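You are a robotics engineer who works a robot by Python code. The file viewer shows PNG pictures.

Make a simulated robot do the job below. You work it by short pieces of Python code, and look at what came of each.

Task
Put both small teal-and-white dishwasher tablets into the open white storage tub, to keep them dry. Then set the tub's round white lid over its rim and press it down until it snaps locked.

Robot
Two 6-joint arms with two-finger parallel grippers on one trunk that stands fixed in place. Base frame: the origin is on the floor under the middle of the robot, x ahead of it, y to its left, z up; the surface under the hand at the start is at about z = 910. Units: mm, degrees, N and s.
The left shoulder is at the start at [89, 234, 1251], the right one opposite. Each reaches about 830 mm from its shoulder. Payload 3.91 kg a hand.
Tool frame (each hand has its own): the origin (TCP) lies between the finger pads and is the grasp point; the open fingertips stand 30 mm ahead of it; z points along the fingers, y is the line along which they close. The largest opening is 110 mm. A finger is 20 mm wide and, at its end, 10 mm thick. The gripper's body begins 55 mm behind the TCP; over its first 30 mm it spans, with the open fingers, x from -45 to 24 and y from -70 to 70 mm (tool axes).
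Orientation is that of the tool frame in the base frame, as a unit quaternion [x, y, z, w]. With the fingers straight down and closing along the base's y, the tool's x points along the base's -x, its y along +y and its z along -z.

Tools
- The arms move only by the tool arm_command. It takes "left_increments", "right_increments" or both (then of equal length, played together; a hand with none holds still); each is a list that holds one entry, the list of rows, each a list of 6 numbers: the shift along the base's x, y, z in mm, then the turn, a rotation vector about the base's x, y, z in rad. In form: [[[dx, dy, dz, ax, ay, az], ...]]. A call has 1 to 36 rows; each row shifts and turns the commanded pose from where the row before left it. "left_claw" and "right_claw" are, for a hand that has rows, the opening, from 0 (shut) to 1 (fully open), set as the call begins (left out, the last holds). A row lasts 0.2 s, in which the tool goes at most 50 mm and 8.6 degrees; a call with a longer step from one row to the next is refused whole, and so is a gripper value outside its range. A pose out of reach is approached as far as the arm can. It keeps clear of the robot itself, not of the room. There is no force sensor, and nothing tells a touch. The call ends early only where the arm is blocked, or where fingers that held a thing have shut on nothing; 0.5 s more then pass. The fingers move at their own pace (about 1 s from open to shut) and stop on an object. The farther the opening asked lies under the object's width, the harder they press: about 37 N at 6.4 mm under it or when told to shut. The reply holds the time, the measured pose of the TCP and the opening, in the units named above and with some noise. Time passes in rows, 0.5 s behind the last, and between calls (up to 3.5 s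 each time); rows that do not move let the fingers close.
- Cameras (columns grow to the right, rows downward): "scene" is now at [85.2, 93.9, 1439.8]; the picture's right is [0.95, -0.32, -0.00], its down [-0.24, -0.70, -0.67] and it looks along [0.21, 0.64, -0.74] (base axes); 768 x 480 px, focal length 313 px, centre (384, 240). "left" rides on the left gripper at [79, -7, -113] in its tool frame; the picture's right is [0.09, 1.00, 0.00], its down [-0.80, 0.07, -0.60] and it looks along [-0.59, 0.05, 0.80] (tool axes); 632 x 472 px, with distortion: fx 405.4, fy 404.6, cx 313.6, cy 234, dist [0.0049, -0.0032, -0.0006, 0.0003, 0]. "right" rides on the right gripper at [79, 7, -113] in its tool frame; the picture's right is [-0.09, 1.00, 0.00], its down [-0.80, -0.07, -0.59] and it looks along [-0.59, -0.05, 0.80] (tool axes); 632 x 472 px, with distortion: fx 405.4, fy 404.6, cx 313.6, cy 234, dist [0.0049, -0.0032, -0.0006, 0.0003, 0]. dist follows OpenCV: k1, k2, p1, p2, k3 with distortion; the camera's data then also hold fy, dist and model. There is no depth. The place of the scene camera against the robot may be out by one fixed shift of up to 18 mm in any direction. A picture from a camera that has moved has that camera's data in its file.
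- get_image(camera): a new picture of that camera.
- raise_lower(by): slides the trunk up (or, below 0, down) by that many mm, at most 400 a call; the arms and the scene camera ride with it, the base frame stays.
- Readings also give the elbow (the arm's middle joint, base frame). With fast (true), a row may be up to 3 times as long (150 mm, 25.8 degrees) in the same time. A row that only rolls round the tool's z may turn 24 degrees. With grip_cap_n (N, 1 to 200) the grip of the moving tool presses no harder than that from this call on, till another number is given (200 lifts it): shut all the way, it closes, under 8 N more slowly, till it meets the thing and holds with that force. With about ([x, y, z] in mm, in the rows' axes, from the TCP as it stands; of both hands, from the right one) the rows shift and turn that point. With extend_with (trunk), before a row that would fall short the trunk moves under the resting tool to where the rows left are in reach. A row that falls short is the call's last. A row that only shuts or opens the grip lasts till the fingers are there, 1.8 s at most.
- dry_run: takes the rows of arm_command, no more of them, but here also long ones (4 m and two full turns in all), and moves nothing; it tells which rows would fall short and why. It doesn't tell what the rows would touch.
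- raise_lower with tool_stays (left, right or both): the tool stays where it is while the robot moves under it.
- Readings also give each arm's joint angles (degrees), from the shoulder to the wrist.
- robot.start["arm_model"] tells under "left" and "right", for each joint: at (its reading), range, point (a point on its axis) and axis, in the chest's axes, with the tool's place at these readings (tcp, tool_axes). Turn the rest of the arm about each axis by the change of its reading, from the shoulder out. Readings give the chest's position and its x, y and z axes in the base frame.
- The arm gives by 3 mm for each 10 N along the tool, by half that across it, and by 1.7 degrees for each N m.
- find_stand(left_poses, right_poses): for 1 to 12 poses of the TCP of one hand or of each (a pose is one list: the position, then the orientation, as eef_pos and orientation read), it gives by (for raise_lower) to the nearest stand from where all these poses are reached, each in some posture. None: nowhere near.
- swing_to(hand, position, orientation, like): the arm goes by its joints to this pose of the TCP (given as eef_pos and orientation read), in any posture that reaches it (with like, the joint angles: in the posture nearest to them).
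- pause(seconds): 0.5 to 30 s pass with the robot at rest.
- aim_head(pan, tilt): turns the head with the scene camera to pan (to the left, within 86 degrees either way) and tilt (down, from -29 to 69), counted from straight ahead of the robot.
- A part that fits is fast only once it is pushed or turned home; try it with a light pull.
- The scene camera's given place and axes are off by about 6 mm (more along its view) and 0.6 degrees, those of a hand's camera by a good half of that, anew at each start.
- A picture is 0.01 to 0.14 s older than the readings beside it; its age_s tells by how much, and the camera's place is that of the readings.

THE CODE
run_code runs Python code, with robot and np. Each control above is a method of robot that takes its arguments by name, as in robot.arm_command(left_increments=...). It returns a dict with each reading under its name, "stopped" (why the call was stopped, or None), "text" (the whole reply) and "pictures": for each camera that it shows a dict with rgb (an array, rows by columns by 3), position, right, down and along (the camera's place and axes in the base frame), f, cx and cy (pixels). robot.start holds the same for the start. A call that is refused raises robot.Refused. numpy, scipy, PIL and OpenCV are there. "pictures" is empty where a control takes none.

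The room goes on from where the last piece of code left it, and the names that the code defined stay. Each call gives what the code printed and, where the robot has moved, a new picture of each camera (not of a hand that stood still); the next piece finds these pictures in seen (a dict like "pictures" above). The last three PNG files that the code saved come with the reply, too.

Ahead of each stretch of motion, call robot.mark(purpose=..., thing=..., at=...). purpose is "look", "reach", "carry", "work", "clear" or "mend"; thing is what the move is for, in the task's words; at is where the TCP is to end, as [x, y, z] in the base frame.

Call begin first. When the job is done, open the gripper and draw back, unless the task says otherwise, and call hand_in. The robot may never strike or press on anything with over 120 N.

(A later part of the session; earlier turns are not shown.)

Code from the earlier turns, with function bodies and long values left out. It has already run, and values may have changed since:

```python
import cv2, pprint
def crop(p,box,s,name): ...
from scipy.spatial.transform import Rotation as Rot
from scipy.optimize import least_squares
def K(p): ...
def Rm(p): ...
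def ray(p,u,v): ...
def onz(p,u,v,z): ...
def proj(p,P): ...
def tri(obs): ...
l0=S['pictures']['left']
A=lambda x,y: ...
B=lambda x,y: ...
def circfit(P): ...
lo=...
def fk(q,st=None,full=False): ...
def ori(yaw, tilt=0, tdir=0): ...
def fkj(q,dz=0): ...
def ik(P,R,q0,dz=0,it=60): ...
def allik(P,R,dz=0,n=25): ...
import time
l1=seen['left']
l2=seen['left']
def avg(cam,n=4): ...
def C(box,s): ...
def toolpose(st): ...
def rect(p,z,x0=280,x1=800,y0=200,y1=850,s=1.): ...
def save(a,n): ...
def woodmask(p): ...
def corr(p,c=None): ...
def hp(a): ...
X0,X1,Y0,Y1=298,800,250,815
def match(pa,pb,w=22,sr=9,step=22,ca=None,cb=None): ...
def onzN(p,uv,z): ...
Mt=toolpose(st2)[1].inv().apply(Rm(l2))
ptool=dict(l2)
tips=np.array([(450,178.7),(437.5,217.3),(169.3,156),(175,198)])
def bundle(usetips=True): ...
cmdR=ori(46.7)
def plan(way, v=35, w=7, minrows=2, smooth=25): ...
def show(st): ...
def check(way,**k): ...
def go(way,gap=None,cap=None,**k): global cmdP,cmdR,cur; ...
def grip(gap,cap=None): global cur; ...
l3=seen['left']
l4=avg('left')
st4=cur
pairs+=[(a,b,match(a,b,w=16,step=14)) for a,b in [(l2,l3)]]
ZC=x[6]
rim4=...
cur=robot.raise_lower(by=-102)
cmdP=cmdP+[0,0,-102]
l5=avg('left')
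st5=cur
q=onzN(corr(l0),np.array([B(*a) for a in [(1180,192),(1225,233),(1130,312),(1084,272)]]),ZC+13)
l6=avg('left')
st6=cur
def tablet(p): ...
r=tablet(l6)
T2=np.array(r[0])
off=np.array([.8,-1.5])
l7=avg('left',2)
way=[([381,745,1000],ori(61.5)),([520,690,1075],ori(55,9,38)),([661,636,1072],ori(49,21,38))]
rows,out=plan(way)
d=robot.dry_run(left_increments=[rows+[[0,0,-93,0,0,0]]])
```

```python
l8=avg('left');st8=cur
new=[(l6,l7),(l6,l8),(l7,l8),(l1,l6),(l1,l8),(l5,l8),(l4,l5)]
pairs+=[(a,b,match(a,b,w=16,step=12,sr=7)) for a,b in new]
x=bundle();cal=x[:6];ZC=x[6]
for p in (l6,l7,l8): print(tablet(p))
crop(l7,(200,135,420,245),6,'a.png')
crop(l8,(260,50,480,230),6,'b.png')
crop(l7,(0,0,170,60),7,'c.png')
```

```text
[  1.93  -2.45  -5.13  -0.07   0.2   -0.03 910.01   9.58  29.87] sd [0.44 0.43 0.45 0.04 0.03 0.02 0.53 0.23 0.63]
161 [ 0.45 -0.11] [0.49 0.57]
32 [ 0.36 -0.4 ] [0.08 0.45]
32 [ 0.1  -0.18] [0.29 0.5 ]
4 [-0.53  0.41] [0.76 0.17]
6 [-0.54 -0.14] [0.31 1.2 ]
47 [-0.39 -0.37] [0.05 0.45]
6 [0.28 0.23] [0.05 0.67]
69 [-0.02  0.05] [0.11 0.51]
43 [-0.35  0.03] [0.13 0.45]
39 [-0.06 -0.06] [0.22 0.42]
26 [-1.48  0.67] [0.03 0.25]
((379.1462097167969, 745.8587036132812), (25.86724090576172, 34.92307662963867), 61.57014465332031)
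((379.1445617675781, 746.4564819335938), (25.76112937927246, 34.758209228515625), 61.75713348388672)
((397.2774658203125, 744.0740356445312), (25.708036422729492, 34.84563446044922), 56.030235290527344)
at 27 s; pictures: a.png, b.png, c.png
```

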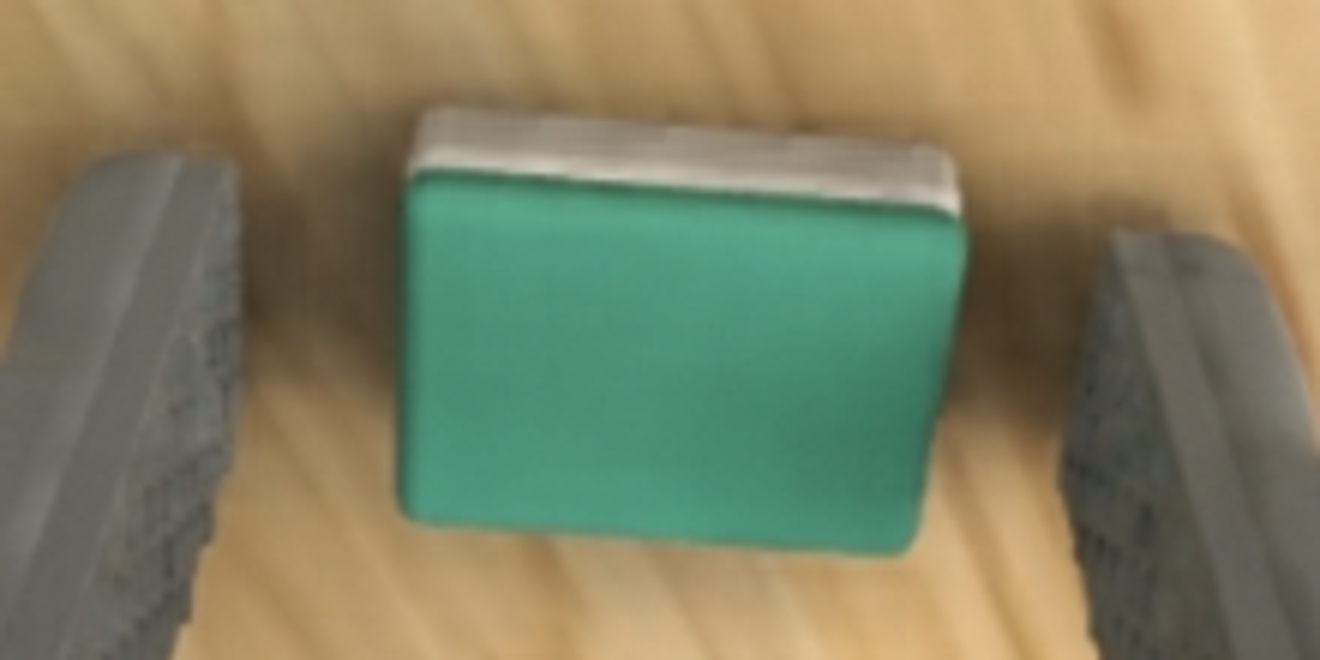

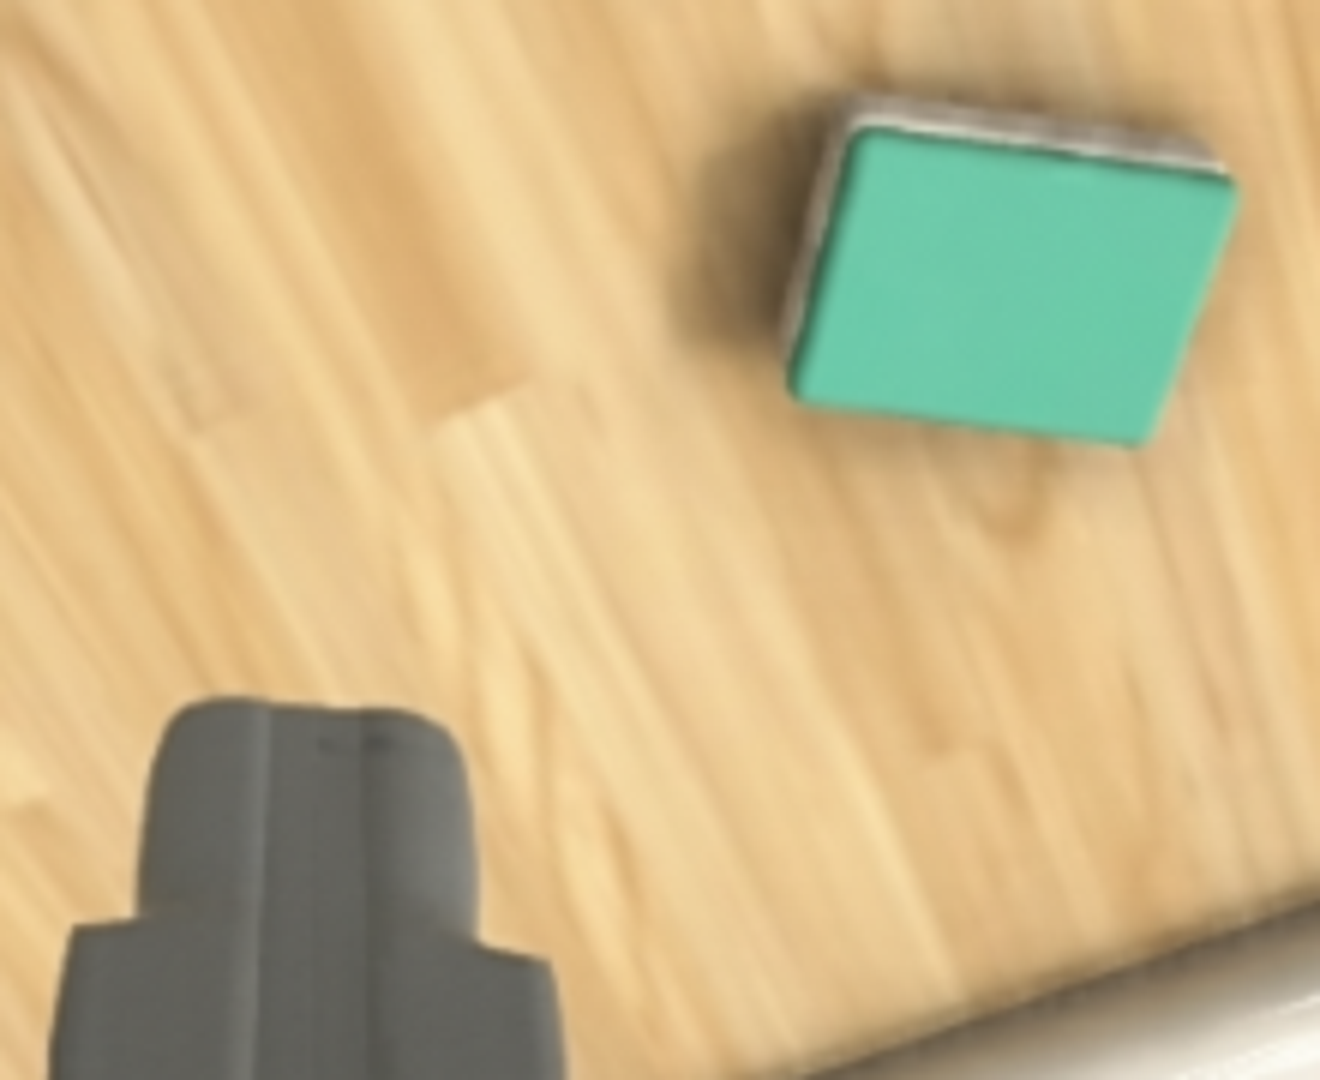

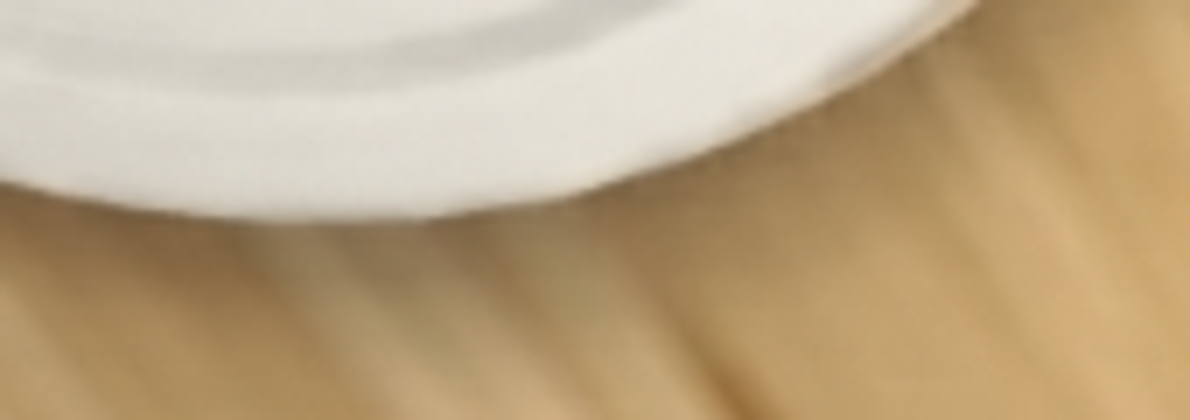

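```python
T2=np.array([397.3,744.3]);off=np.array([1.5,-.3])
way=[([*(T2+off),990],ori(146)),([*(T2+off),941.7],ori(146))]
rows,out=plan(way,v=20,w=8,smooth=14)
d=robot.dry_run(left_increments=[rows]);print(d['text'],len(rows))
if 'fall short' not in d['text']:
    robot.mark(purpose="mend",thing="second dishwasher tablet",at=[397,744,942])
    go(way,gap=46,cap=200,v=20,w=8,smooth=14)
```

```text
every row is in reach 16
t 30.2 P [399.2 745.  940. ] dP [ 0.4  1.  -1.7] dR [0.35 0.37 0.17] gap 45.3 q [18.6, 69.6, 0.0, 47.3, -116.9, 90.4, -68.7] chest [4.9, 4.3, 1245.2] stopped None
at 30 s; pictures: scene, left
```

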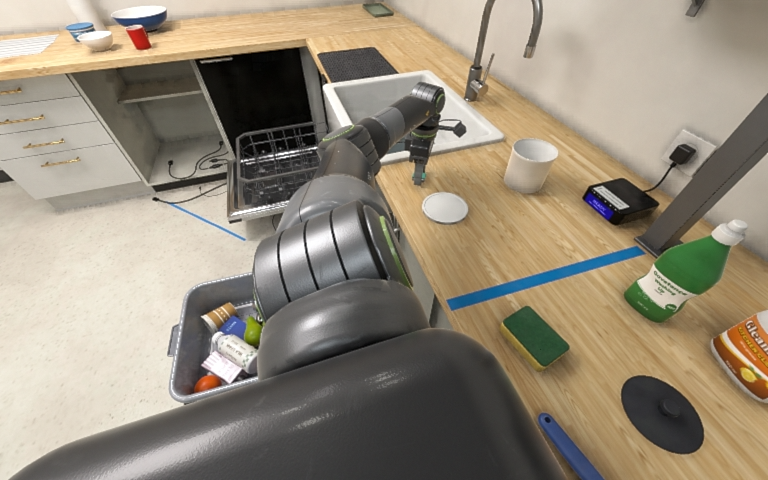

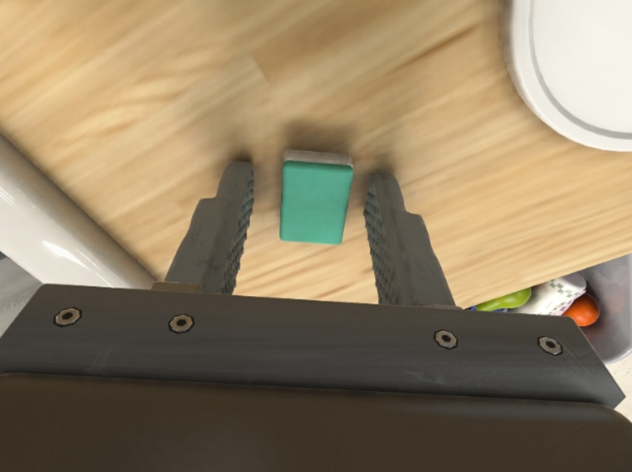

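```python
l9=avg('left');st9=cur
grip(0,22)
l10=avg('left')
crop(l9,(490,0,632,165),7,'a.png')
crop(l10,(200,135,420,255),5,'b.png')
g=robot.get_image(camera='left');print(g['text'])
```

```text
t 31.3 P [399.4 745.  940.4] dP [ 0.6  1.  -1.3] dR [-0.09  0.51  0.17] gap 25.2 q [19.1, 69.5, 0.0, 46.5, -116.9, 90.7, -69.3] chest [4.7, 4.0, 1245.2] stopped None
taken
at 31 s; pictures: scene, left, a.png, b.png
```

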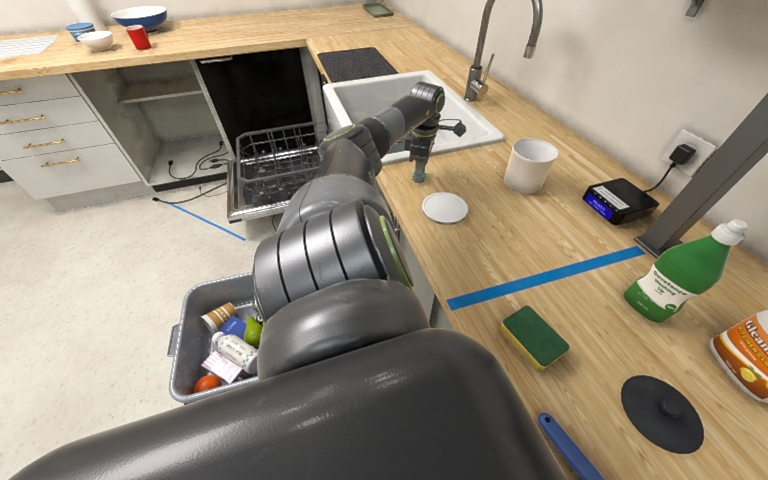

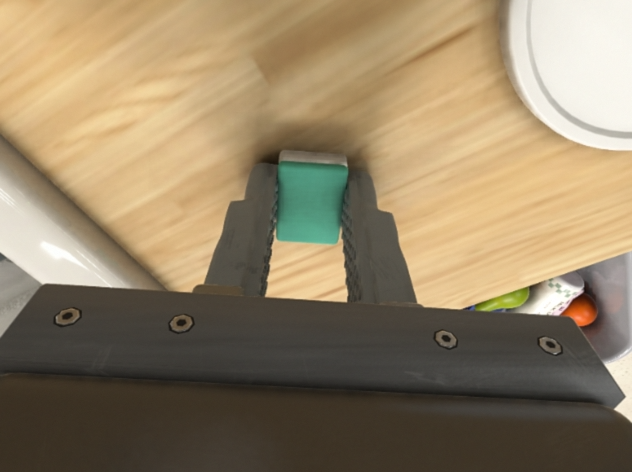

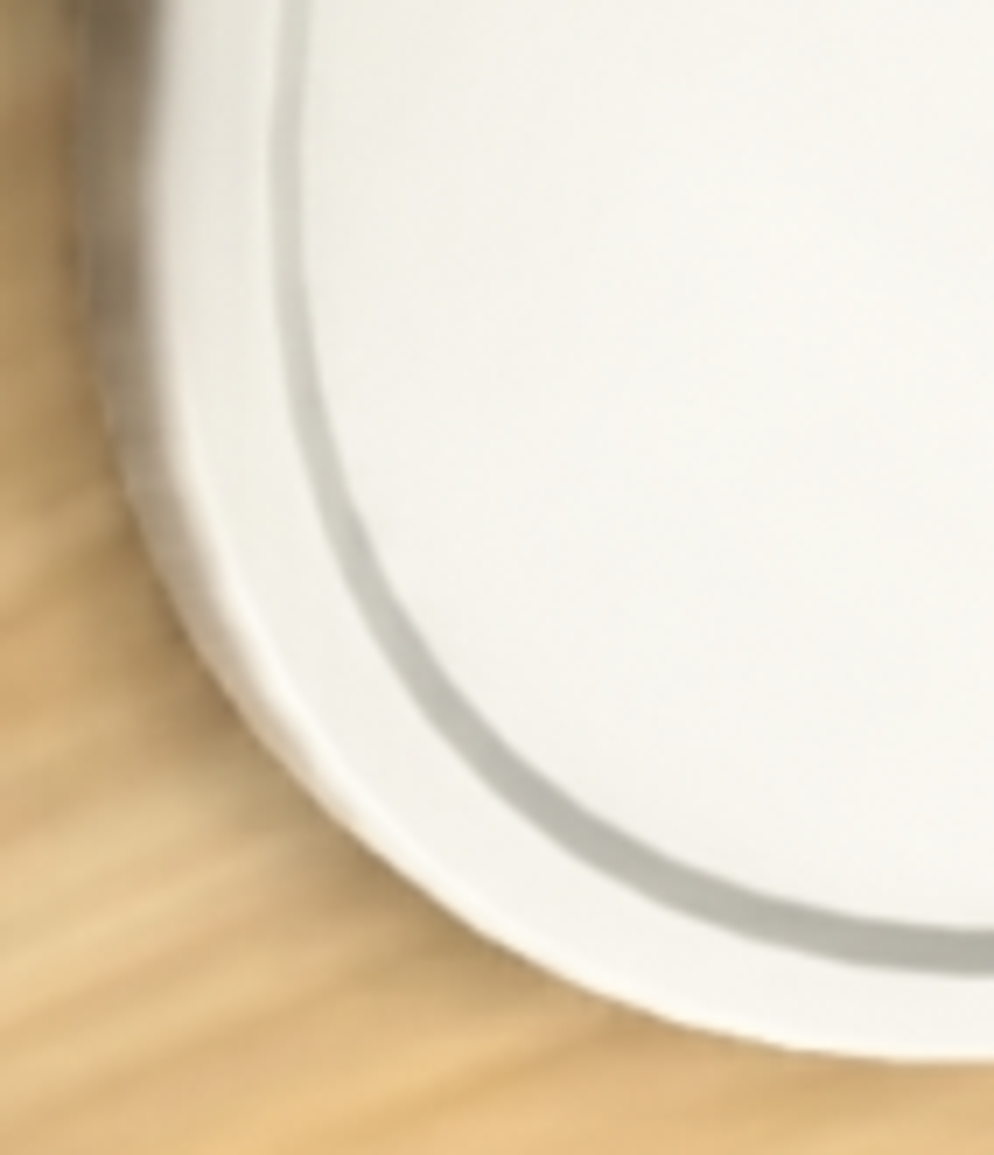

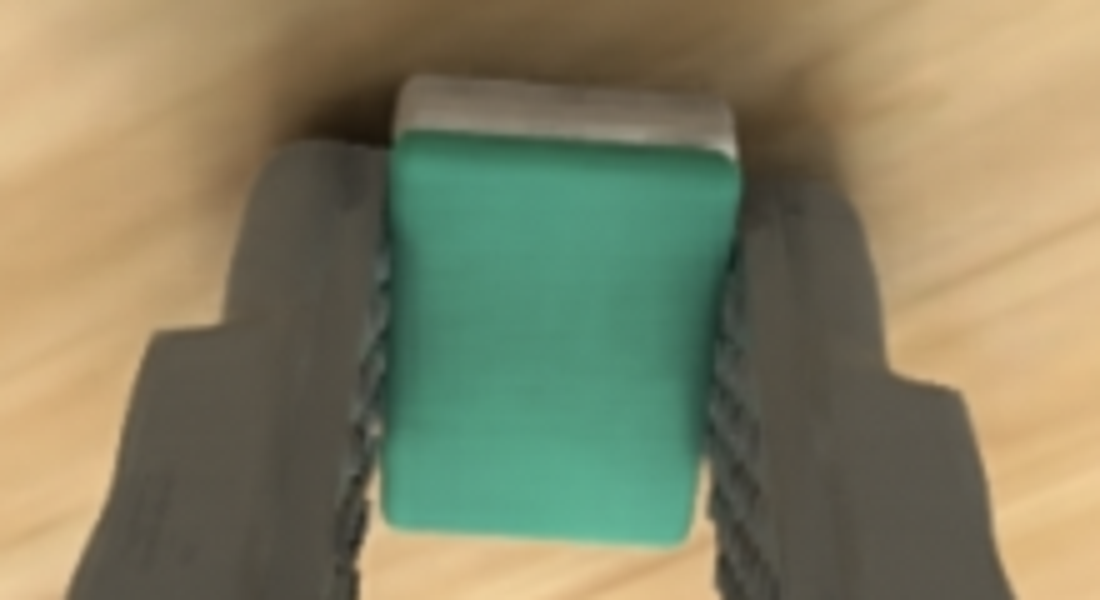

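```python
way=[([399,744,1000],ori(146)),([520,690,1075],ori(138,9,38)),([664,638,1072],ori(128,21,38))]
rows,out=plan(way,v=30)
d=robot.dry_run(left_increments=[rows+[[0,0,-93,0,0,0]]]);print(d['text'])
if 'fall short' not in d['text']:
    robot.mark(purpose="carry",thing="second dishwasher tablet",at=[665,639,980])
    go(way,v=30)
```

```text
every row is in reach
t 34.8 P [ 662.2  638.6 1070.6] dP [-1.8  0.6 -1.4] dR [0.27 0.06 0.32] gap 25.4 q [60.4, 49.8, 0.0, 35.6, -154.7, 85.9, -77.9] chest [6.6, 3.4, 1245.3] stopped None
at 35 s; pictures: scene, left
```

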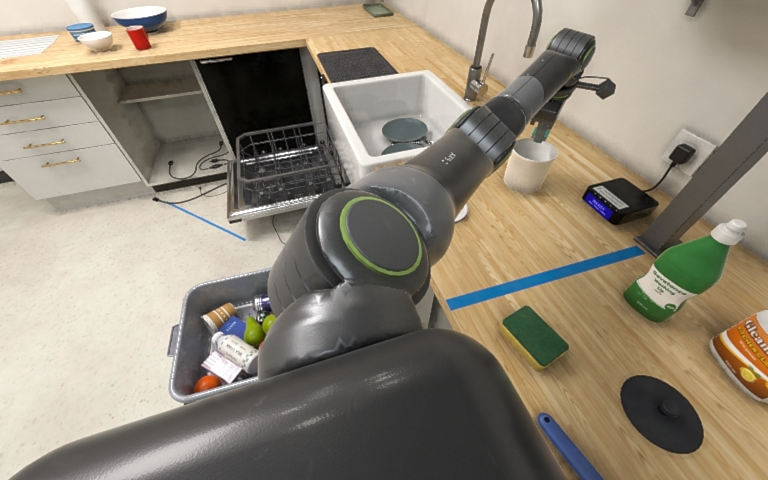

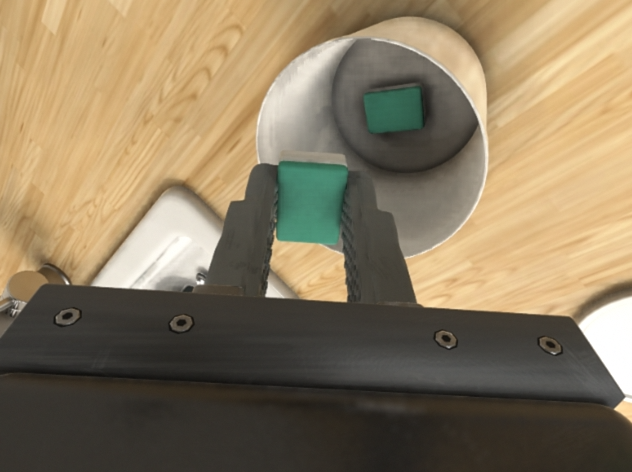

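```python
l11=avg('left');st11=cur
go([([666,639,982],ori(128,21,38))],v=22)
l12=avg('left',2)
robot.mark(purpose="clear",thing="second dishwasher tablet",at=[664,638,1070])
grip(33,200)
crop(l11,(245,5,505,270),4,'a.png')
```

```text
t 37.3 P [663.9 639.1 983.3] dP [-2.1  0.1  1.3] dR [0.27 0.04 0.42] gap 25.3 q [56.4, 46.4, 0.0, 27.9, -154.4, 74.2, -78.8] chest [6.5, 3.4, 1245.3] stopped None
t 38.1 P [664.3 638.8 982.8] dP [-1.7 -0.2  0.8] dR [0.16 0.09 0.42] gap 33.3 q [56.6, 46.4, 0.0, 27.6, -154.5, 74.2, -78.9] chest [6.6, 3.2, 1245.3] stopped None
at 38 s; pictures: scene, left, a.png
```

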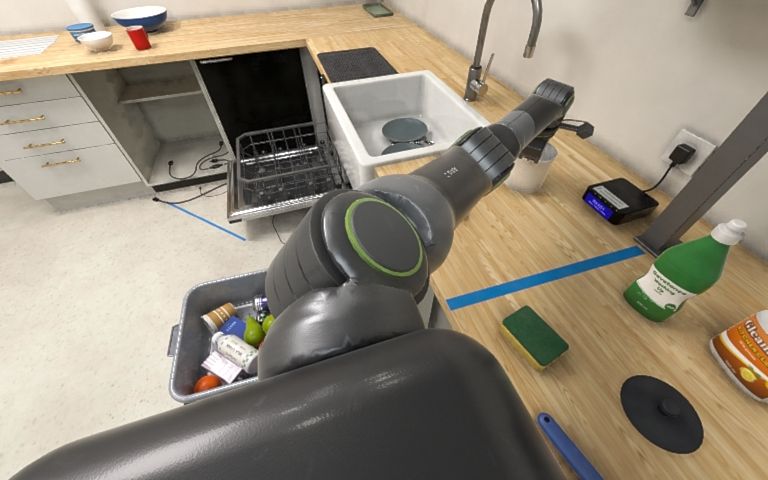

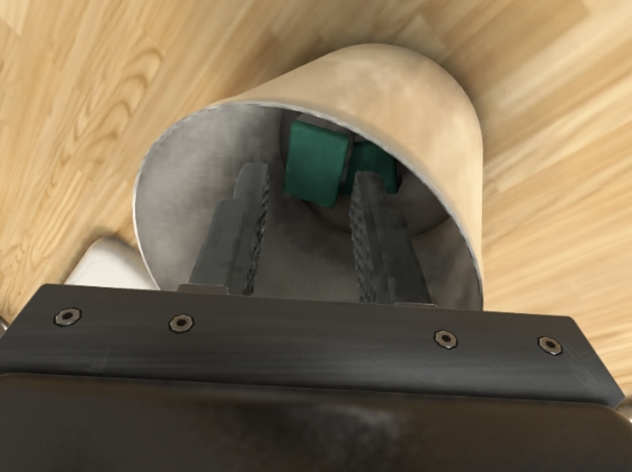

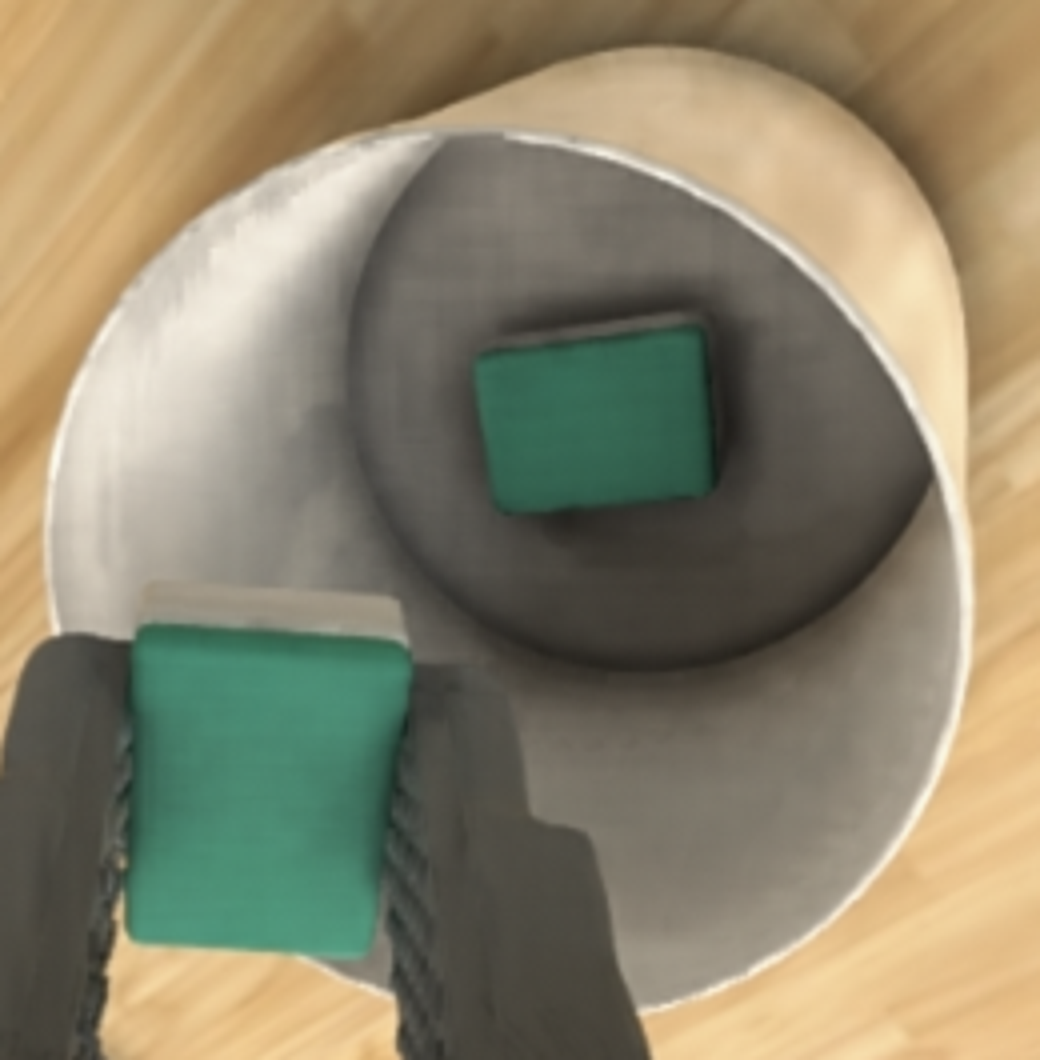

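```python
l13=avg('left')
new=[(l8,l9),(l6,l9),(l7,l9),(l11,l4),(l11,l5),(l11,l8),(l11,l12),(l11,l1),(l12,l5)]
pairs+=[(a,b,match(a,b,w=16,step=12,sr=7)) for a,b in new]
x=bundle();cal=x[:6];ZC=x[6]
c=C((245,5),4)
rim11=np.array([c(*a) for a in [(55,625),(45,520),(70,390),(150,262),(260,178),(380,128),(580,136),(720,196),(830,280),(920,415),(965,540),(968,670),(920,815),(830,925),(730,988),(655,1012),(385,998),(305,960)]])
def multicirc(obs,x0):
    def f(x): return np.concatenate([np.linalg.norm(onzN(corr(p),uv,x[2])[:,:2]-x[:2],axis=1)-x[3] for p,uv in obs])
    r=least_squares(f,x0);return r.x,r.fun.std().round(2)
print('tub rim',multicirc([(l4,rim4),(l11,rim11)],[665,639,1010,54]))
c=C((490,0),7)
lo9=np.array([c(*a) for a in [(165,20),(150,200),(170,430),(230,625),(310,770),(420,895),(550,980),(680,1024),(800,1050),(950,1063)]])
li9=np.array([c(*a) for a in [(282,10),(271,170),(290,420),(350,595),(450,750),(580,858),(720,930),(850,965),(980,977)]])
lf9=np.array([c(*a) for a in [(312,10),(301,170),(322,420),(385,575),(480,720),(600,825),(730,885),(850,917),(980,930)]])
lb9=np.array([c(*a) for a in [(78,20),(72,200),(92,400),(150,570),(230,710)]])
c=C((0,0),7)
lo7=np.array([c(*a) for a in [(5,183),(150,212),(300,223),(430,219),(570,195),(720,145),(850,82),(960,10)]])
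li7=np.array([c(*a) for a in [(60,73),(180,92),(300,96),(450,78),(560,50),(660,8)]])
lf7=np.array([c(*a) for a in [(60,32),(180,50),(300,53),(450,34),(550,6)]])
c=C((360,160),6)
lo2=np.array([c(*a) for a in [(108,850),(140,770),(230,668),(340,602),(450,565),(545,550)]])
lb2=np.array([c(*a) for a in [(85,830),(120,725),(210,630),(320,560),(430,522),(520,510)]])
c=C((320,80),5)
lo1=np.array([c(*a) for a in [(581,310),(610,215),(690,135),(800,93),(890,105),(950,175),(955,260),(900,360),(800,428),(720,443),(630,410)]])
print('lid top outer',multicirc([(l9,lo9),(l7,lo7),(l2,lo2),(l1,lo1)],[412,610,920,56]))
print('lid top inner',multicirc([(l9,li9),(l7,li7)],[412,610,920,49]))
print('lid floor',multicirc([(l9,lf9),(l7,lf7)],[412,610,920,49]))
print('lid bottom',multicirc([(l9,lb9),(l2,lb2)],[412,610,910,56]))
for z in (918,920,922): print(z,circfit(onzN(corr(l9),lo9,z)),circfit(onzN(corr(l9),li9,z)),circfit(onzN(corr(l9),lf9,z-3)))
```

```text
[  2.77  -2.86  -5.48  -0.09   0.28  -0.04 910.03   9.64  30.66] sd [0.16 0.36 0.46 0.02 0.02 0.02 0.57 0.29 0.65]
161 [ 0.47 -0.03] [0.49 0.56]
32 [ 0.34 -0.21] [0.09 0.46]
32 [ 0.05 -0.07] [0.31 0.51]
4 [-0.49  0.33] [0.75 0.19]
6 [-0.51 -0.19] [0.32 1.21]
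47 [-0.31 -0.43] [0.05 0.46]
6 [0.29 0.23] [0.06 0.67]
69 [-0.02  0.01] [0.18 0.49]
43 [-0.3  -0.07] [0.15 0.44]
39 [-0.04 -0.2 ] [0.21 0.38]
26 [-1.42  0.83] [0.02 0.24]
11 [-0.09  0.04] [0.06 0.26]
3 [-0.22 -1.67] [0.06 0.32]
tub rim (array([ 661.24,  635.74, 1014.4 ,   53.05]), np.float64(0.32))
lid top outer (array([409.53, 606.19, 918.  ,  56.32]), np.float64(0.96))
lid top inner (array([410.98, 607.91, 920.13,  49.48]), np.float64(0.19))
lid floor (array([411.3 , 608.09, 919.24,  47.64]), np.float64(0.15))
lid bottom (array([409.87, 605.71, 908.99,  56.11]), np.float64(0.19))
918 (array([410.  , 606.47,  55.14]), np.float64(0.1974948802225498)) (array([410.54, 604.86,  51.71]), np.float64(0.11641010732295598)) (array([409.73, 604.2 ,  50.05]), np.float64(0.1608060248451295))
920 (array([410.91, 607.84,  54.34]), np.float64(0.19460879220557814)) (array([411.44, 606.26,  50.96]), np.float64(0.11470895033776429)) (array([410.63, 605.57,  49.34]), np.float64(0.15850649519007476))
922 (array([411.83, 609.22,  53.53]), np.float64(0.19172270462841112)) (array([412.35, 607.65,  50.2 ]), np.float64(0.11300779336896483)) (array([411.53, 606.95,  48.62]), np.float64(0.15620696554711344))
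at 38 s; pictures: none, as the robot has not moved
```

```python
np.set_printoptions(precision=4)
for i in range(3):
    g=robot.get_image(camera='left');p=g['pictures']['left'];print(p['position'],p['along'],[k for k in g.keys()])
np.set_printoptions(precision=2)
for p,s in [(l4,st4),(l5,st5),(l6,st6),(l8,st8),(l9,st9),(l11,st11),(l13,cur)]:
    P,R=toolpose(s);print(R.inv().apply(p['position']-P),np.degrees(Rot.from_matrix(R.inv().apply(Rm(p))@Mt.T).as_rotvec()))
u=np.array([np.cos(np.radians(35)),np.sin(np.radians(35)),0])
for dz in (0,-40,-80):
  for tilt in (0,3,6,9,12):
    tip=np.array([664,638,1005.])-28*u
    R=ori(45,tilt,45);P=tip-R.apply([0,0,30])
    q,e=ik(P-[4,3,-3],R,[56,46,0,27,-154,74,-160],dz,200);print(dz,tilt,q.round(),round(e,1))
print(fkj(np.array(cur['left_joint angles']),-2.4)[0],cur['left_eef_pos'])
```

```text
[ 687.   558.  1092.2] [-0.1811  0.6135 -0.7687] ['stopped', 'text', 'taken', 'pictures']
[ 687.   558.  1092.2] [-0.1811  0.6135 -0.7687] ['stopped', 'text', 'taken', 'pictures']
[ 687.   558.  1092.2] [-0.1811  0.6135 -0.7687] ['stopped', 'text', 'taken', 'pictures']
[  78.47   -6.24 -113.27] [ 0.09  0.09 -0.22]
[  78.95   -6.46 -113.63] [ 0.03  0.35 -0.07]
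[  78.65   -7.21 -113.3 ] [ 0.1   0.15 -0.19]
[  77.89   -7.03 -112.52] [ 0.05  0.04 -0.05]
[  79.06   -6.27 -112.89] [-0.03  0.12 -0.11]
[  78.18   -7.17 -112.52] [ 0.03  0.09 -0.1 ]
[  77.07   -9.09 -113.98] [-0.06  0.07 -0.14]
0 0 [  61.   48.    0.   31. -153.  102. -166.] 30.7
0 3 [  60.   48.    0.   31. -153.  100. -165.] 16.8
0 6 [  74.   47.    0.    5. -161.   83. -169.] 1.2
0 9 [  62.   48.    0.   27. -155.   92. -164.] 0.0
0 12 [  57.   49.    0.   36. -153.   93. -160.] 0.0
-40 0 [  78.   48.    0.    4. -163.   93. -172.] 41.0
-40 3 [  80.   49.    0.    3. -163.   89. -170.] 111.8
-40 6 [  77.   49.    0.    7. -162.   88. -169.] 0.3
-40 9 [  66.   49.    0.   28. -156.   96. -164.] 0.0
-40 12 [  61.   50.    0.   37. -154.   97. -161.] 0.0
-80 0 [  83.   49.    0.    2. -164.   96. -172.] 42.4
-80 3 [  77.   50.    0.   14. -162.   98. -168.] 63.8
-80 6 [  83.   50.    0.    3. -164.   89. -170.] 1.7
-80 9 [  70.   50.    0.   27. -158.   99. -165.] 0.0
-80 12 [  65.   51.    0.   36. -156.  100. -162.] 0.0
[660.53 635.92 989.2 ] [664.3, 638.8, 982.8]
at 38 s; pictures: none, as the robot has not moved
```

```python
TUB=np.array([663,637.5]);LID=np.array([410,607.])
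def circ(c,z,r,n=72):
    t=np.linspace(0,2*np.pi,n,endpoint=False);return np.c_[c[0]+r*np.cos(t),c[1]+r*np.sin(t),np.full(n,float(z))]
def woodmask(p):
    im=np.clip(np.asarray(p['rgb']),0,255).astype(np.uint8);h=cv2.cvtColor(im,cv2.COLOR_RGB2HSV)
    m=((h[...,0]>10)&(h[...,0]<28)&(h[...,1]>48)&(h[...,2]>120))|((h[...,0]>95)&(h[...,0]<110)&(h[...,1]>180)&(h[...,2]>110))
    m=cv2.morphologyEx(m.astype(np.uint8),cv2.MORPH_CLOSE,np.ones((5,5),np.uint8))
    m=cv2.erode(m,np.ones((7,7),np.uint8),borderValue=0);m[320:]=0
    Pw=np.r_[circ(TUB,910,60),circ(TUB,1016,58)];cc=(Pw-p['position'])@Rm(p).T
    ok=(cc[:,2]>0)&(np.hypot(cc[:,0],cc[:,1])<2*cc[:,2])
    if ok.sum()>3: cv2.fillConvexPoly(m,cv2.convexHull(proj(p,Pw[ok]).astype(np.int32)),0)
    q=dict(p);q['rgb']=np.dstack([m*255.]*3);return q
RC={}
def rectv(n):
    if n not in RC:
        q=corr(V[n]);m=(rect(woodmask(q),ZC,X0,900,Y0,Y1)[...,0]>240).astype(np.float32)
        g=np.log(np.clip(rect(q,ZC,X0,900,Y0,Y1)[...,1:].mean(2),10,300))
        bl=lambda s:cv2.GaussianBlur(g*m,(0,0),s)/np.maximum(cv2.GaussianBlur(m,(0,0),s),1e-3)
        RC[n]=((bl(1.2)-bl(5))*m,cv2.erode(m,np.ones((5,5),np.uint8)),q,ZC)
    return RC[n]
def match2(na,nb,w=24,step=30):
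    a,ma,qa,za=rectv(na);b,mb,qb,zb=rectv(nb);out=[]
    both=ma*mb
    if both.sum()<1500:return np.zeros((0,8))
    ys,xs=np.nonzero(both[8:-8,8:-8]);ys+=8;xs+=8
    sc_=[((a[ys,xs]*b[ys+j,xs+i]).sum(),i,j) for i in range(-7,8) for j in range(-7,8)];_,i0,j0=max(sc_)
    gy,gx=np.gradient(a)
    for y in range(w,a.shape[0]-w,step):
        for x in range(w,a.shape[1]-w,step):
            sl=np.s_[y-w:y+w+1,x-w:x+w+1]
            if both[sl].mean()<.55:continue
            d=np.array([i0,j0],float)
            for it in range(15):
                pb=cv2.getRectSubPix(b,(2*w+1,)*2,(x+d[0],y+d[1]));m=(ma[sl]>0)&(cv2.getRectSubPix(mb,(2*w+1,)*2,(x+d[0],y+d[1]))>.99)
                if m.sum()<500:break
                hy,hx=np.gradient(pb);s=a[sl][m].std()/pb[m].std()
                J=np.c_[gx[sl][m],gy[sl][m]];J2=s*np.c_[hx[m],hy[m]];Jm=(J+J2)/2
                d=d+np.clip(np.linalg.solve(Jm.T@Jm,Jm.T@(a[sl][m]-s*pb[m])),-1,1)
            else:
                cc=np.corrcoef(a[sl][m],pb[m])[0,1];H=(J.T@J2+J2.T@J)/2
                if cc>.75 and np.abs(d-[i0,j0]).max()<4 and H[1,1]>0 and H[0,0]>0:
                    mx=max(H[0,0],H[1,1])
                    out.append(np.r_[proj(qa,[X0+x,Y1-y,za])[0],proj(qb,[X0+x+d[0],Y1-y-d[1],zb])[0],np.sqrt(H[0,0]/mx),np.sqrt(H[1,1]/mx),d])
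    return np.array(out).reshape(-1,8)
V=dict(l0=l0,l1=l1,l2=l2,l3=l3,l4=l4,l5=l5,l6=l6,l7=l7,l8=l8,l9=l9,l11=l11,l12=l12)
M={}
def addmatches():
    ns=list(V)
    for i,a in enumerate(ns):
        for b in ns[i+1:]:
            if (a,b) not in M: M[a,b]=match2(a,b)
t0=time.time();addmatches();print({k:len(v) for k,v in M.items() if len(v)},time.time()-t0)
PV={}
def bundle2():
    global cal,ZC
    ns=list(V);n=len(ns)
    def f(x):
        c=x[:6];e=x[9:].reshape(n,6);res=[c[:3]/3,c[3:]/.3,[(x[7]-9.3)/1,(x[8]-30)/.5],(e/[.6,.6,.6,.12,.12,.12]).ravel()]
        Q={k:corr(V[k],c+e[i]) for i,k in enumerate(ns)}
        for (a,b),m in M.items():
            if len(m)<2:continue
            d=(onzN(Q[a],m[:,:2],x[6])-onzN(Q[b],m[:,2:4],x[6]))[:,:2]
            res.append((d*m[:,4:6]).ravel()/.15)
        res.append((proj(corr(ptool,c),[(x[7],55.1,x[8]),(-x[7],55.1,x[8]),(x[7],-55.1,x[8]),(-x[7],-55.1,x[8])])-tips).ravel()/.8)
        return np.concatenate(res)
    r=least_squares(f,np.r_[cal,ZC,9.3,30,np.concatenate([PV.get(k,np.zeros(6)) for k in ns])],loss='soft_l1',max_nfev=15)
    print(r.x[:9],'sd',np.sqrt(np.diag(np.linalg.inv(r.jac.T@r.jac)))[:9],'rms',r.fun.std(),r.fun[-8:])
    cal=r.x[:6];ZC=r.x[6]
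    for i,k in enumerate(ns):PV[k]=r.x[9+6*i:15+6*i]
ptool['position']=np.array([79,-7,-113.])
bundle2();print(PV,time.time()-t0)
```

```text
{('l0', 'l1'): 153, ('l0', 'l2'): 53, ('l0', 'l3'): 16, ('l0', 'l4'): 5, ('l0', 'l5'): 2, ('l0', 'l6'): 21, ('l0', 'l7'): 9, ('l0', 'l8'): 16, ('l0', 'l9'): 9, ('l0', 'l11'): 5, ('l0', 'l12'): 1, ('l1', 'l2'): 51, ('l1', 'l3'): 12, ('l1', 'l4'): 6, ('l1', 'l5'): 6, ('l1', 'l6'): 29, ('l1', 'l7'): 13, ('l1', 'l8'): 24, ('l1', 'l9'): 9, ('l1', 'l11'): 8, ('l1', 'l12'): 2, ('l2', 'l3'): 13, ('l4', 'l5'): 16, ('l4', 'l6'): 6, ('l4', 'l8'): 13, ('l4', 'l11'): 1, ('l5', 'l6'): 3, ('l5', 'l8'): 12, ('l5', 'l11'): 1, ('l6', 'l7'): 13, ('l6', 'l8'): 22, ('l6', 'l9'): 4, ('l6', 'l11'): 2, ('l7', 'l8'): 9, ('l7', 'l9'): 4, ('l8', 'l9'): 5, ('l8', 'l11'): 6, ('l11', 'l12'): 13} 2.8863625526428223
[  2.13  -2.37  -4.19  -0.01   0.2    0.04 909.99   9.51  29.81] sd [0.37 0.41 0.89 0.05 0.06 0.07 0.96 0.2  0.53] rms 0.5959276348938446 [-3.18  0.23 -3.29  0.62  0.8   0.4   0.61  0.04]
{'l0': array([ 0.98, -0.58,  1.43, -0.01,  0.01, -0.05]), 'l1': array([-0.6 ,  0.02, -0.21, -0.01, -0.11,  0.06]), 'l2': array([-0.4 ,  0.6 ,  0.41, -0.1 ,  0.04, -0.13]), 'l3': array([ 0.14,  0.31, -0.68,  0.02, -0.02,  0.01]), 'l4': array([-0.15,  0.05, -0.01, -0.04,  0.07,  0.05]), 'l5': array([ 1.16, -0.18,  0.38, -0.01, -0.02, -0.07]), 'l6': array([-0.1 , -0.33, -0.32,  0.01, -0.05,  0.04]), 'l7': array([ 0.22, -0.38,  0.2 , -0.01,  0.03, -0.01]), 'l8': array([ 0.68, -0.41, -0.54, -0.01,  0.02,  0.03]), 'l9': array([-1.1 ,  0.77, -0.56,  0.09, -0.01, -0.01]), 'l11': array([-0.7 , -0.35, -0.6 , -0.06, -0.03,  0.01]), 'l12': array([ 0.84, -0.73, -0.11, -0.05, -0.03,  0.03])} 4.686904668807983
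at 38 s; pictures: none, as the robot has not moved
```

```python
tips2=np.array([(385.3,173.2),(238.2,161.2)])
def bundle2():
    global cal,ZC
    ns=list(V);n=len(ns)
    def f(x):
        c=x[:6];e=x[10:].reshape(n,6);res=[c[:3]/3,c[3:]/.3,[(x[7]-9.3)/1,(x[8]-30)/.5,x[9]/1.5],(e/[.6,.6,.6,.12,.12,.12]).ravel()]
        Q={k:corr(V[k],c+e[i]) for i,k in enumerate(ns)}
        for (a,b),m in M.items():
            if len(m)<2:continue
            d=(onzN(Q[a],m[:,:2],x[6])-onzN(Q[b],m[:,2:4],x[6]))[:,:2]
            res.append((d*m[:,4:6]).ravel()/.15)
        h=55.1+x[9];h2=28.1+x[9]
        res.append((proj(corr(ptool,c),[(x[7],h,x[8]),(-x[7],h,x[8]),(x[7],-h,x[8]),(-x[7],-h,x[8]),(x[7],h2,x[8]),(x[7],-h2,x[8])])-np.r_[tips,tips2]).ravel()/.6)
        return np.concatenate(res)
    r=least_squares(f,np.r_[cal,ZC,9.3,30,1,np.concatenate([PV.get(k,np.zeros(6)) for k in ns])],loss='soft_l1',max_nfev=15)
    print(r.x[:10],'sd',np.sqrt(np.diag(np.linalg.inv(r.jac.T@r.jac)))[:10],'rms',r.fun.std(),r.fun[-12:])
    cal=r.x[:6];ZC=r.x[6]
    for i,k in enumerate(ns):PV[k]=r.x[10+6*i:16+6*i]
bundle2()
def cv(n): return corr(V[n],cal+PV[n])
obsT=[('l9',lo9),('l7',lo7),('l2',lo2),('l1',lo1)]
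def multicirc(obs,x0):
    def f(x): return np.concatenate([np.linalg.norm(onzN(cv(p),uv,x[2])[:,:2]-x[:2],axis=1)-x[3] for p,uv in obs])
    r=least_squares(f,x0);return r.x,r.fun.std().round(2)
print('tub rim',multicirc([('l4',rim4),('l11',rim11)],[665,639,1010,54]))
print('lid top outer',multicirc(obsT,[412,610,920,56]))
print('lid top inner',multicirc([('l9',li9),('l7',li7)],[412,610,920,49]))
print('lid floor',multicirc([('l9',lf9),('l7',lf7)],[412,610,920,49]))
print('lid bottom',multicirc([('l9',lb9),('l2',lb2)],[412,610,910,56]))
for z in (916,918,920,922): print(z,circfit(onzN(cv('l1'),lo1,z)),circfit(onzN(cv('l0'),np.array([B(*a) for a in lo]),z)))
save(np.hstack([rect(cv(n),919,340,480,540,680,3) for n in ('l0','l1','l9','l7')]),'a.png')
```

```text
[  1.85  -2.12  -6.07  -0.02   0.25  -0.02 911.47   9.66  30.08   1.39] sd [0.2  0.36 0.83 0.05 0.06 0.06 0.87 0.14 0.49 0.25] rms 0.5802172032538744 [ 0.36 -0.4  -0.05  0.37 -0.09 -0.13 -0.16 -0.37 -0.86  0.09 -0.    0.5 ]
tub rim (array([ 662.03,  634.7 , 1017.21,   52.61]), np.float64(0.26))
lid top outer (array([409.72, 606.35, 919.38,  56.84]), np.float64(0.46))
lid top inner (array([410.03, 606.04, 920.01,  52.02]), np.float64(0.06))
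lid floor (array([410.28, 606.91, 919.31,  49.59]), np.float64(0.08))
lid bottom (array([410.38, 605.75, 912.12,  57.79]), np.float64(0.2))
916 (array([410.85, 607.77,  57.15]), np.float64(1.3450530651783765)) (array([411.45, 607.92,  57.3 ]), np.float64(0.8714332176384545))
918 (array([410.09, 606.89,  56.97]), np.float64(1.3406030178042911)) (array([410.54, 606.85,  57.07]), np.float64(0.8679840988186811))
920 (array([409.33, 606.01,  56.78]), np.float64(1.3361529706354816)) (array([409.62, 605.79,  56.85]), np.float64(0.8645349804297311))
922 (array([408.57, 605.13,  56.59]), np.float64(1.3317029233239666)) (array([408.71, 604.73,  56.62]), np.float64(0.8610858616059431))
at 38 s; pictures: a.png
```

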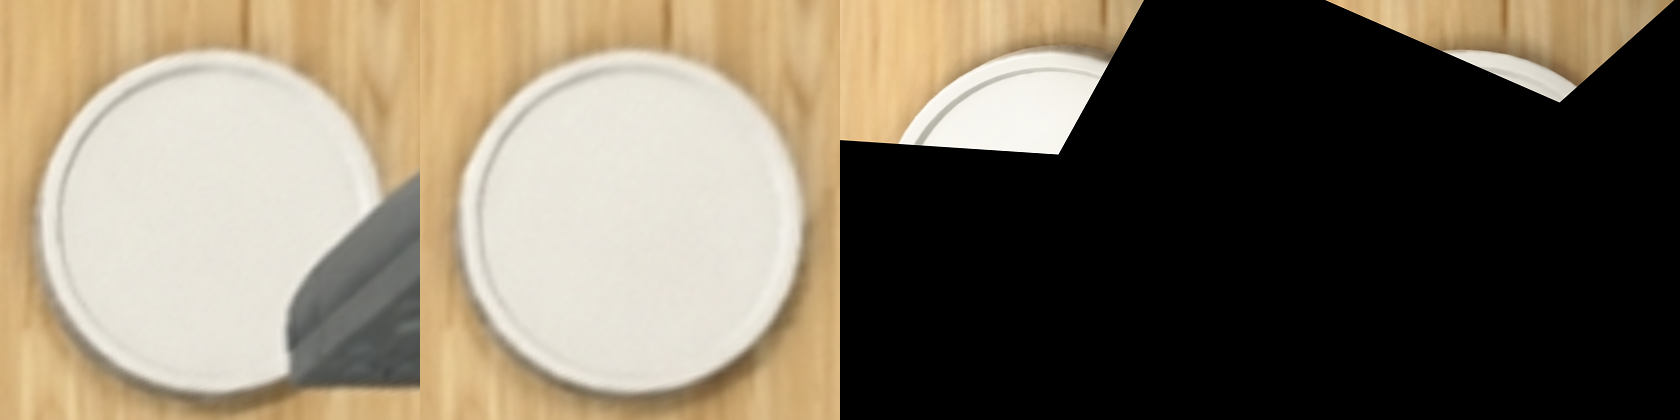

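```python
TUB=np.array([662.5,635.5]);LID=np.array([410,606.])
def dirv(a): return np.array([np.cos(np.radians(a)),np.sin(np.radians(a)),0])
def lidpose(c,ztip,yaw,tilt,off):
    R=ori(yaw,tilt,yaw);return np.r_[c,ztip]-off*dirv(yaw)-R.apply([0,0,30]),R
for yaw in (46,):
  for tilt in (4,5,6,7,8):
    w1=lidpose(TUB,1050,yaw,tilt,60);w2=lidpose(TUB,1030,yaw,tilt,26);w3=lidpose(TUB,1008,yaw,tilt,26)
    way=[([650,630,1075],ori(128,21,38)),([560,560,1080],ori(yaw,tilt,yaw)),w1,w2,w3]
    pr=(cmdP,cmdR);rows=[]
    for P,R in way: rows.append(np.r_[np.array(P)-pr[0],(R*pr[1].inv()).as_rotvec()].tolist());pr=(np.array(P),R)
    q,e=ik(w3[0]-[4,3,-6],w3[1],[56,46,0,27,-154,74,-160],-2.4,200)
    print(yaw,tilt,q.round(),round(e,1),robot.dry_run(left_increments=[rows])['text'])
P,R=lidpose(LID,912,46,7,27);print(P,allik(P,R))
```

```text
46 4 [  74.   47.    0.    6. -161.   87. -168.] 14.9 left hand would fall short: row 2, 4, 5 (row 2: joint 5 at its end (1 is at the shoulder); short by 6.0 mm and 3.0 degrees; no clear posture reaches the last pose from here; it does with the tool turned by [22.0, -21.0, 0.0] degrees about the base axes; with extend_with the robot looks for a place from which the rows are in reach)
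46 5 [  69.   47.    0.   16. -158.   91. -166.] 5.5 left hand would fall short: row 2, 4, 5 (row 2: joint 5 at its end (1 is at the shoulder); short by 4.0 mm and 2.0 degrees; no clear posture reaches the last pose from here; it does with the tool turned by [22.0, -21.0, 0.0] degrees about the base axes; with extend_with the robot looks for a place from which the rows are in reach)
46 6 [  74.   47.    0.    7. -161.   85. -167.] 0.6 every row is in reach
46 7 [  68.   47.    0.   18. -158.   90. -165.] 0.0 every row is in reach
46 8 [  65.   48.    0.   23. -157.   92. -163.] 0.0 every row is in reach
[388.7  583.95 941.78] [array([ -5.33,  74.5 ,   0.  ,  96.27,  68.64, -82.13,  51.29]), array([  -5.34,   74.48,    0.  ,   96.29, -111.38,   82.12, -128.7 ])]
at 38 s; pictures: scene
```

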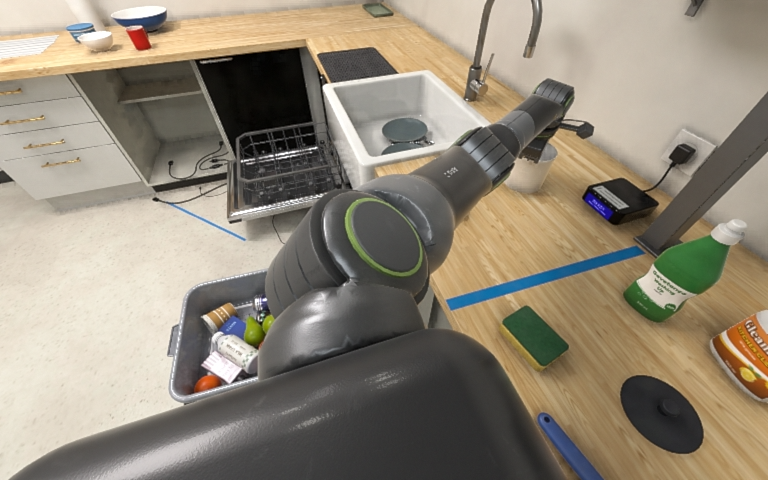

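```python
YAW,TILT=46,7
robot.mark(purpose="clear",thing="second dishwasher tablet",at=[655,631,1072])
go([([663,637,1030],ori(128,21,38)),([655,631,1072],ori(128,21,38))])
l14=avg('left',2)
g0=lidpose(LID,914.5,YAW,TILT,38)
way=[([530,595,1065],ori(90,14,42)),lidpose(LID,955,YAW,TILT,40),g0]
rows,out=plan(way,v=32,w=8,smooth=20);print([o[0].round() for o in out])
d=robot.dry_run(left_increments=[rows]);print(d['text'])
if 'fall short' not in d['text']:
    robot.mark(purpose="reach",thing="round white lid",at=lidpose(LID,911.5,YAW,TILT,27)[0].round().tolist())
    go(way,gap=110,v=32,w=8,smooth=20)
save(l14['rgb'],'a.png')
```

```text
t 40.4 P [ 655.4  632.  1074.5] dP [0.4 1.  2.5] dR [0.21 0.19 0.43] gap 33.3 q [57.6, 50.5, 0.0, 41.6, -153.1, 89.3, -75.7] chest [6.7, 3.3, 1245.3] stopped None
[array([ 655.,  631., 1072.]), array([ 647.,  629., 1072.]), array([ 630.,  624., 1071.]), array([ 605.,  617., 1069.]), array([ 580.,  609., 1068.]), array([ 555.,  602., 1066.]), array([ 529.,  596., 1063.]), array([ 503.,  591., 1051.]), array([ 477.,  588., 1037.]), array([ 451.,  584., 1023.]), array([ 424.,  581., 1009.]), array([398., 577., 995.]), array([382., 575., 974.]), array([381., 576., 955.]), array([381., 576., 944.])]
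every row is in reach
t 44.1 P [379.4 576.8 944.7] dP [-1.66  0.76  0.42] dR [-0.05 -0.12 -0.12] gap 109.6 q [-9.5, 78.8, 0.0, 100.8, -108.6, 78.7, -124.7] chest [4.6, 3.5, 1245.8] stopped None
at 44 s; pictures: scene, left, a.png
```

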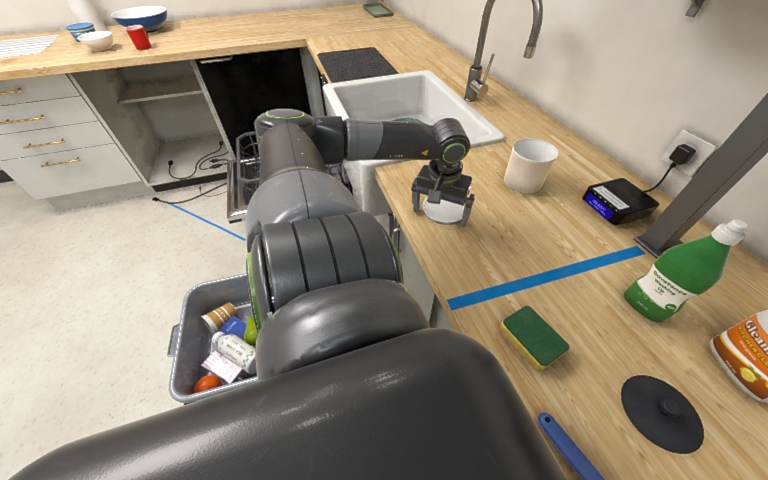

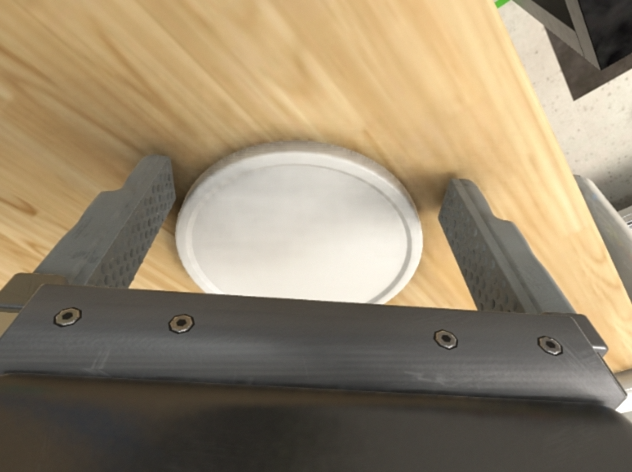

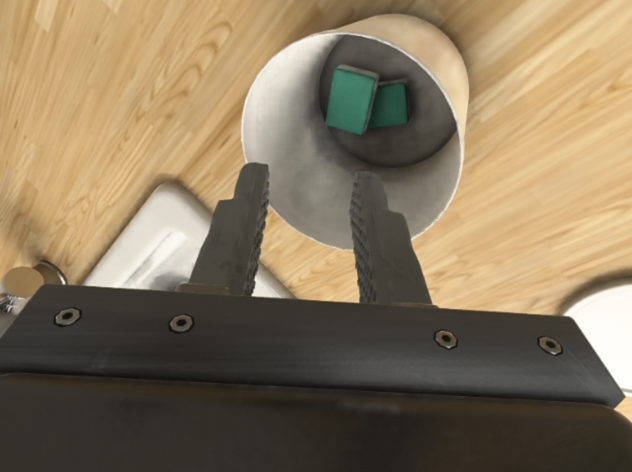

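```python
l15=avg('left');st15=cur
V['l14']=l14;V['l15']=l15;addmatches();bundle2();print(PV['l14'],PV['l15'])
crop(l15,(130,120,490,320),4,'a.png')
```

```text
[  1.8   -2.13  -5.85  -0.03   0.24  -0.03 911.28   9.65  30.1    1.33] sd [0.2  0.36 0.83 0.05 0.06 0.06 0.85 0.13 0.5  0.25] rms 0.5701874383922784 [ 0.47 -0.43  0.06  0.35 -0.08 -0.11 -0.15 -0.34 -0.87  0.07  0.15  0.52]
[-0.42  1.38  0.37 -0.02 -0.06 -0.12] [-0.5  -0.03  0.57 -0.07 -0.01  0.03]
at 44 s; pictures: a.png
```

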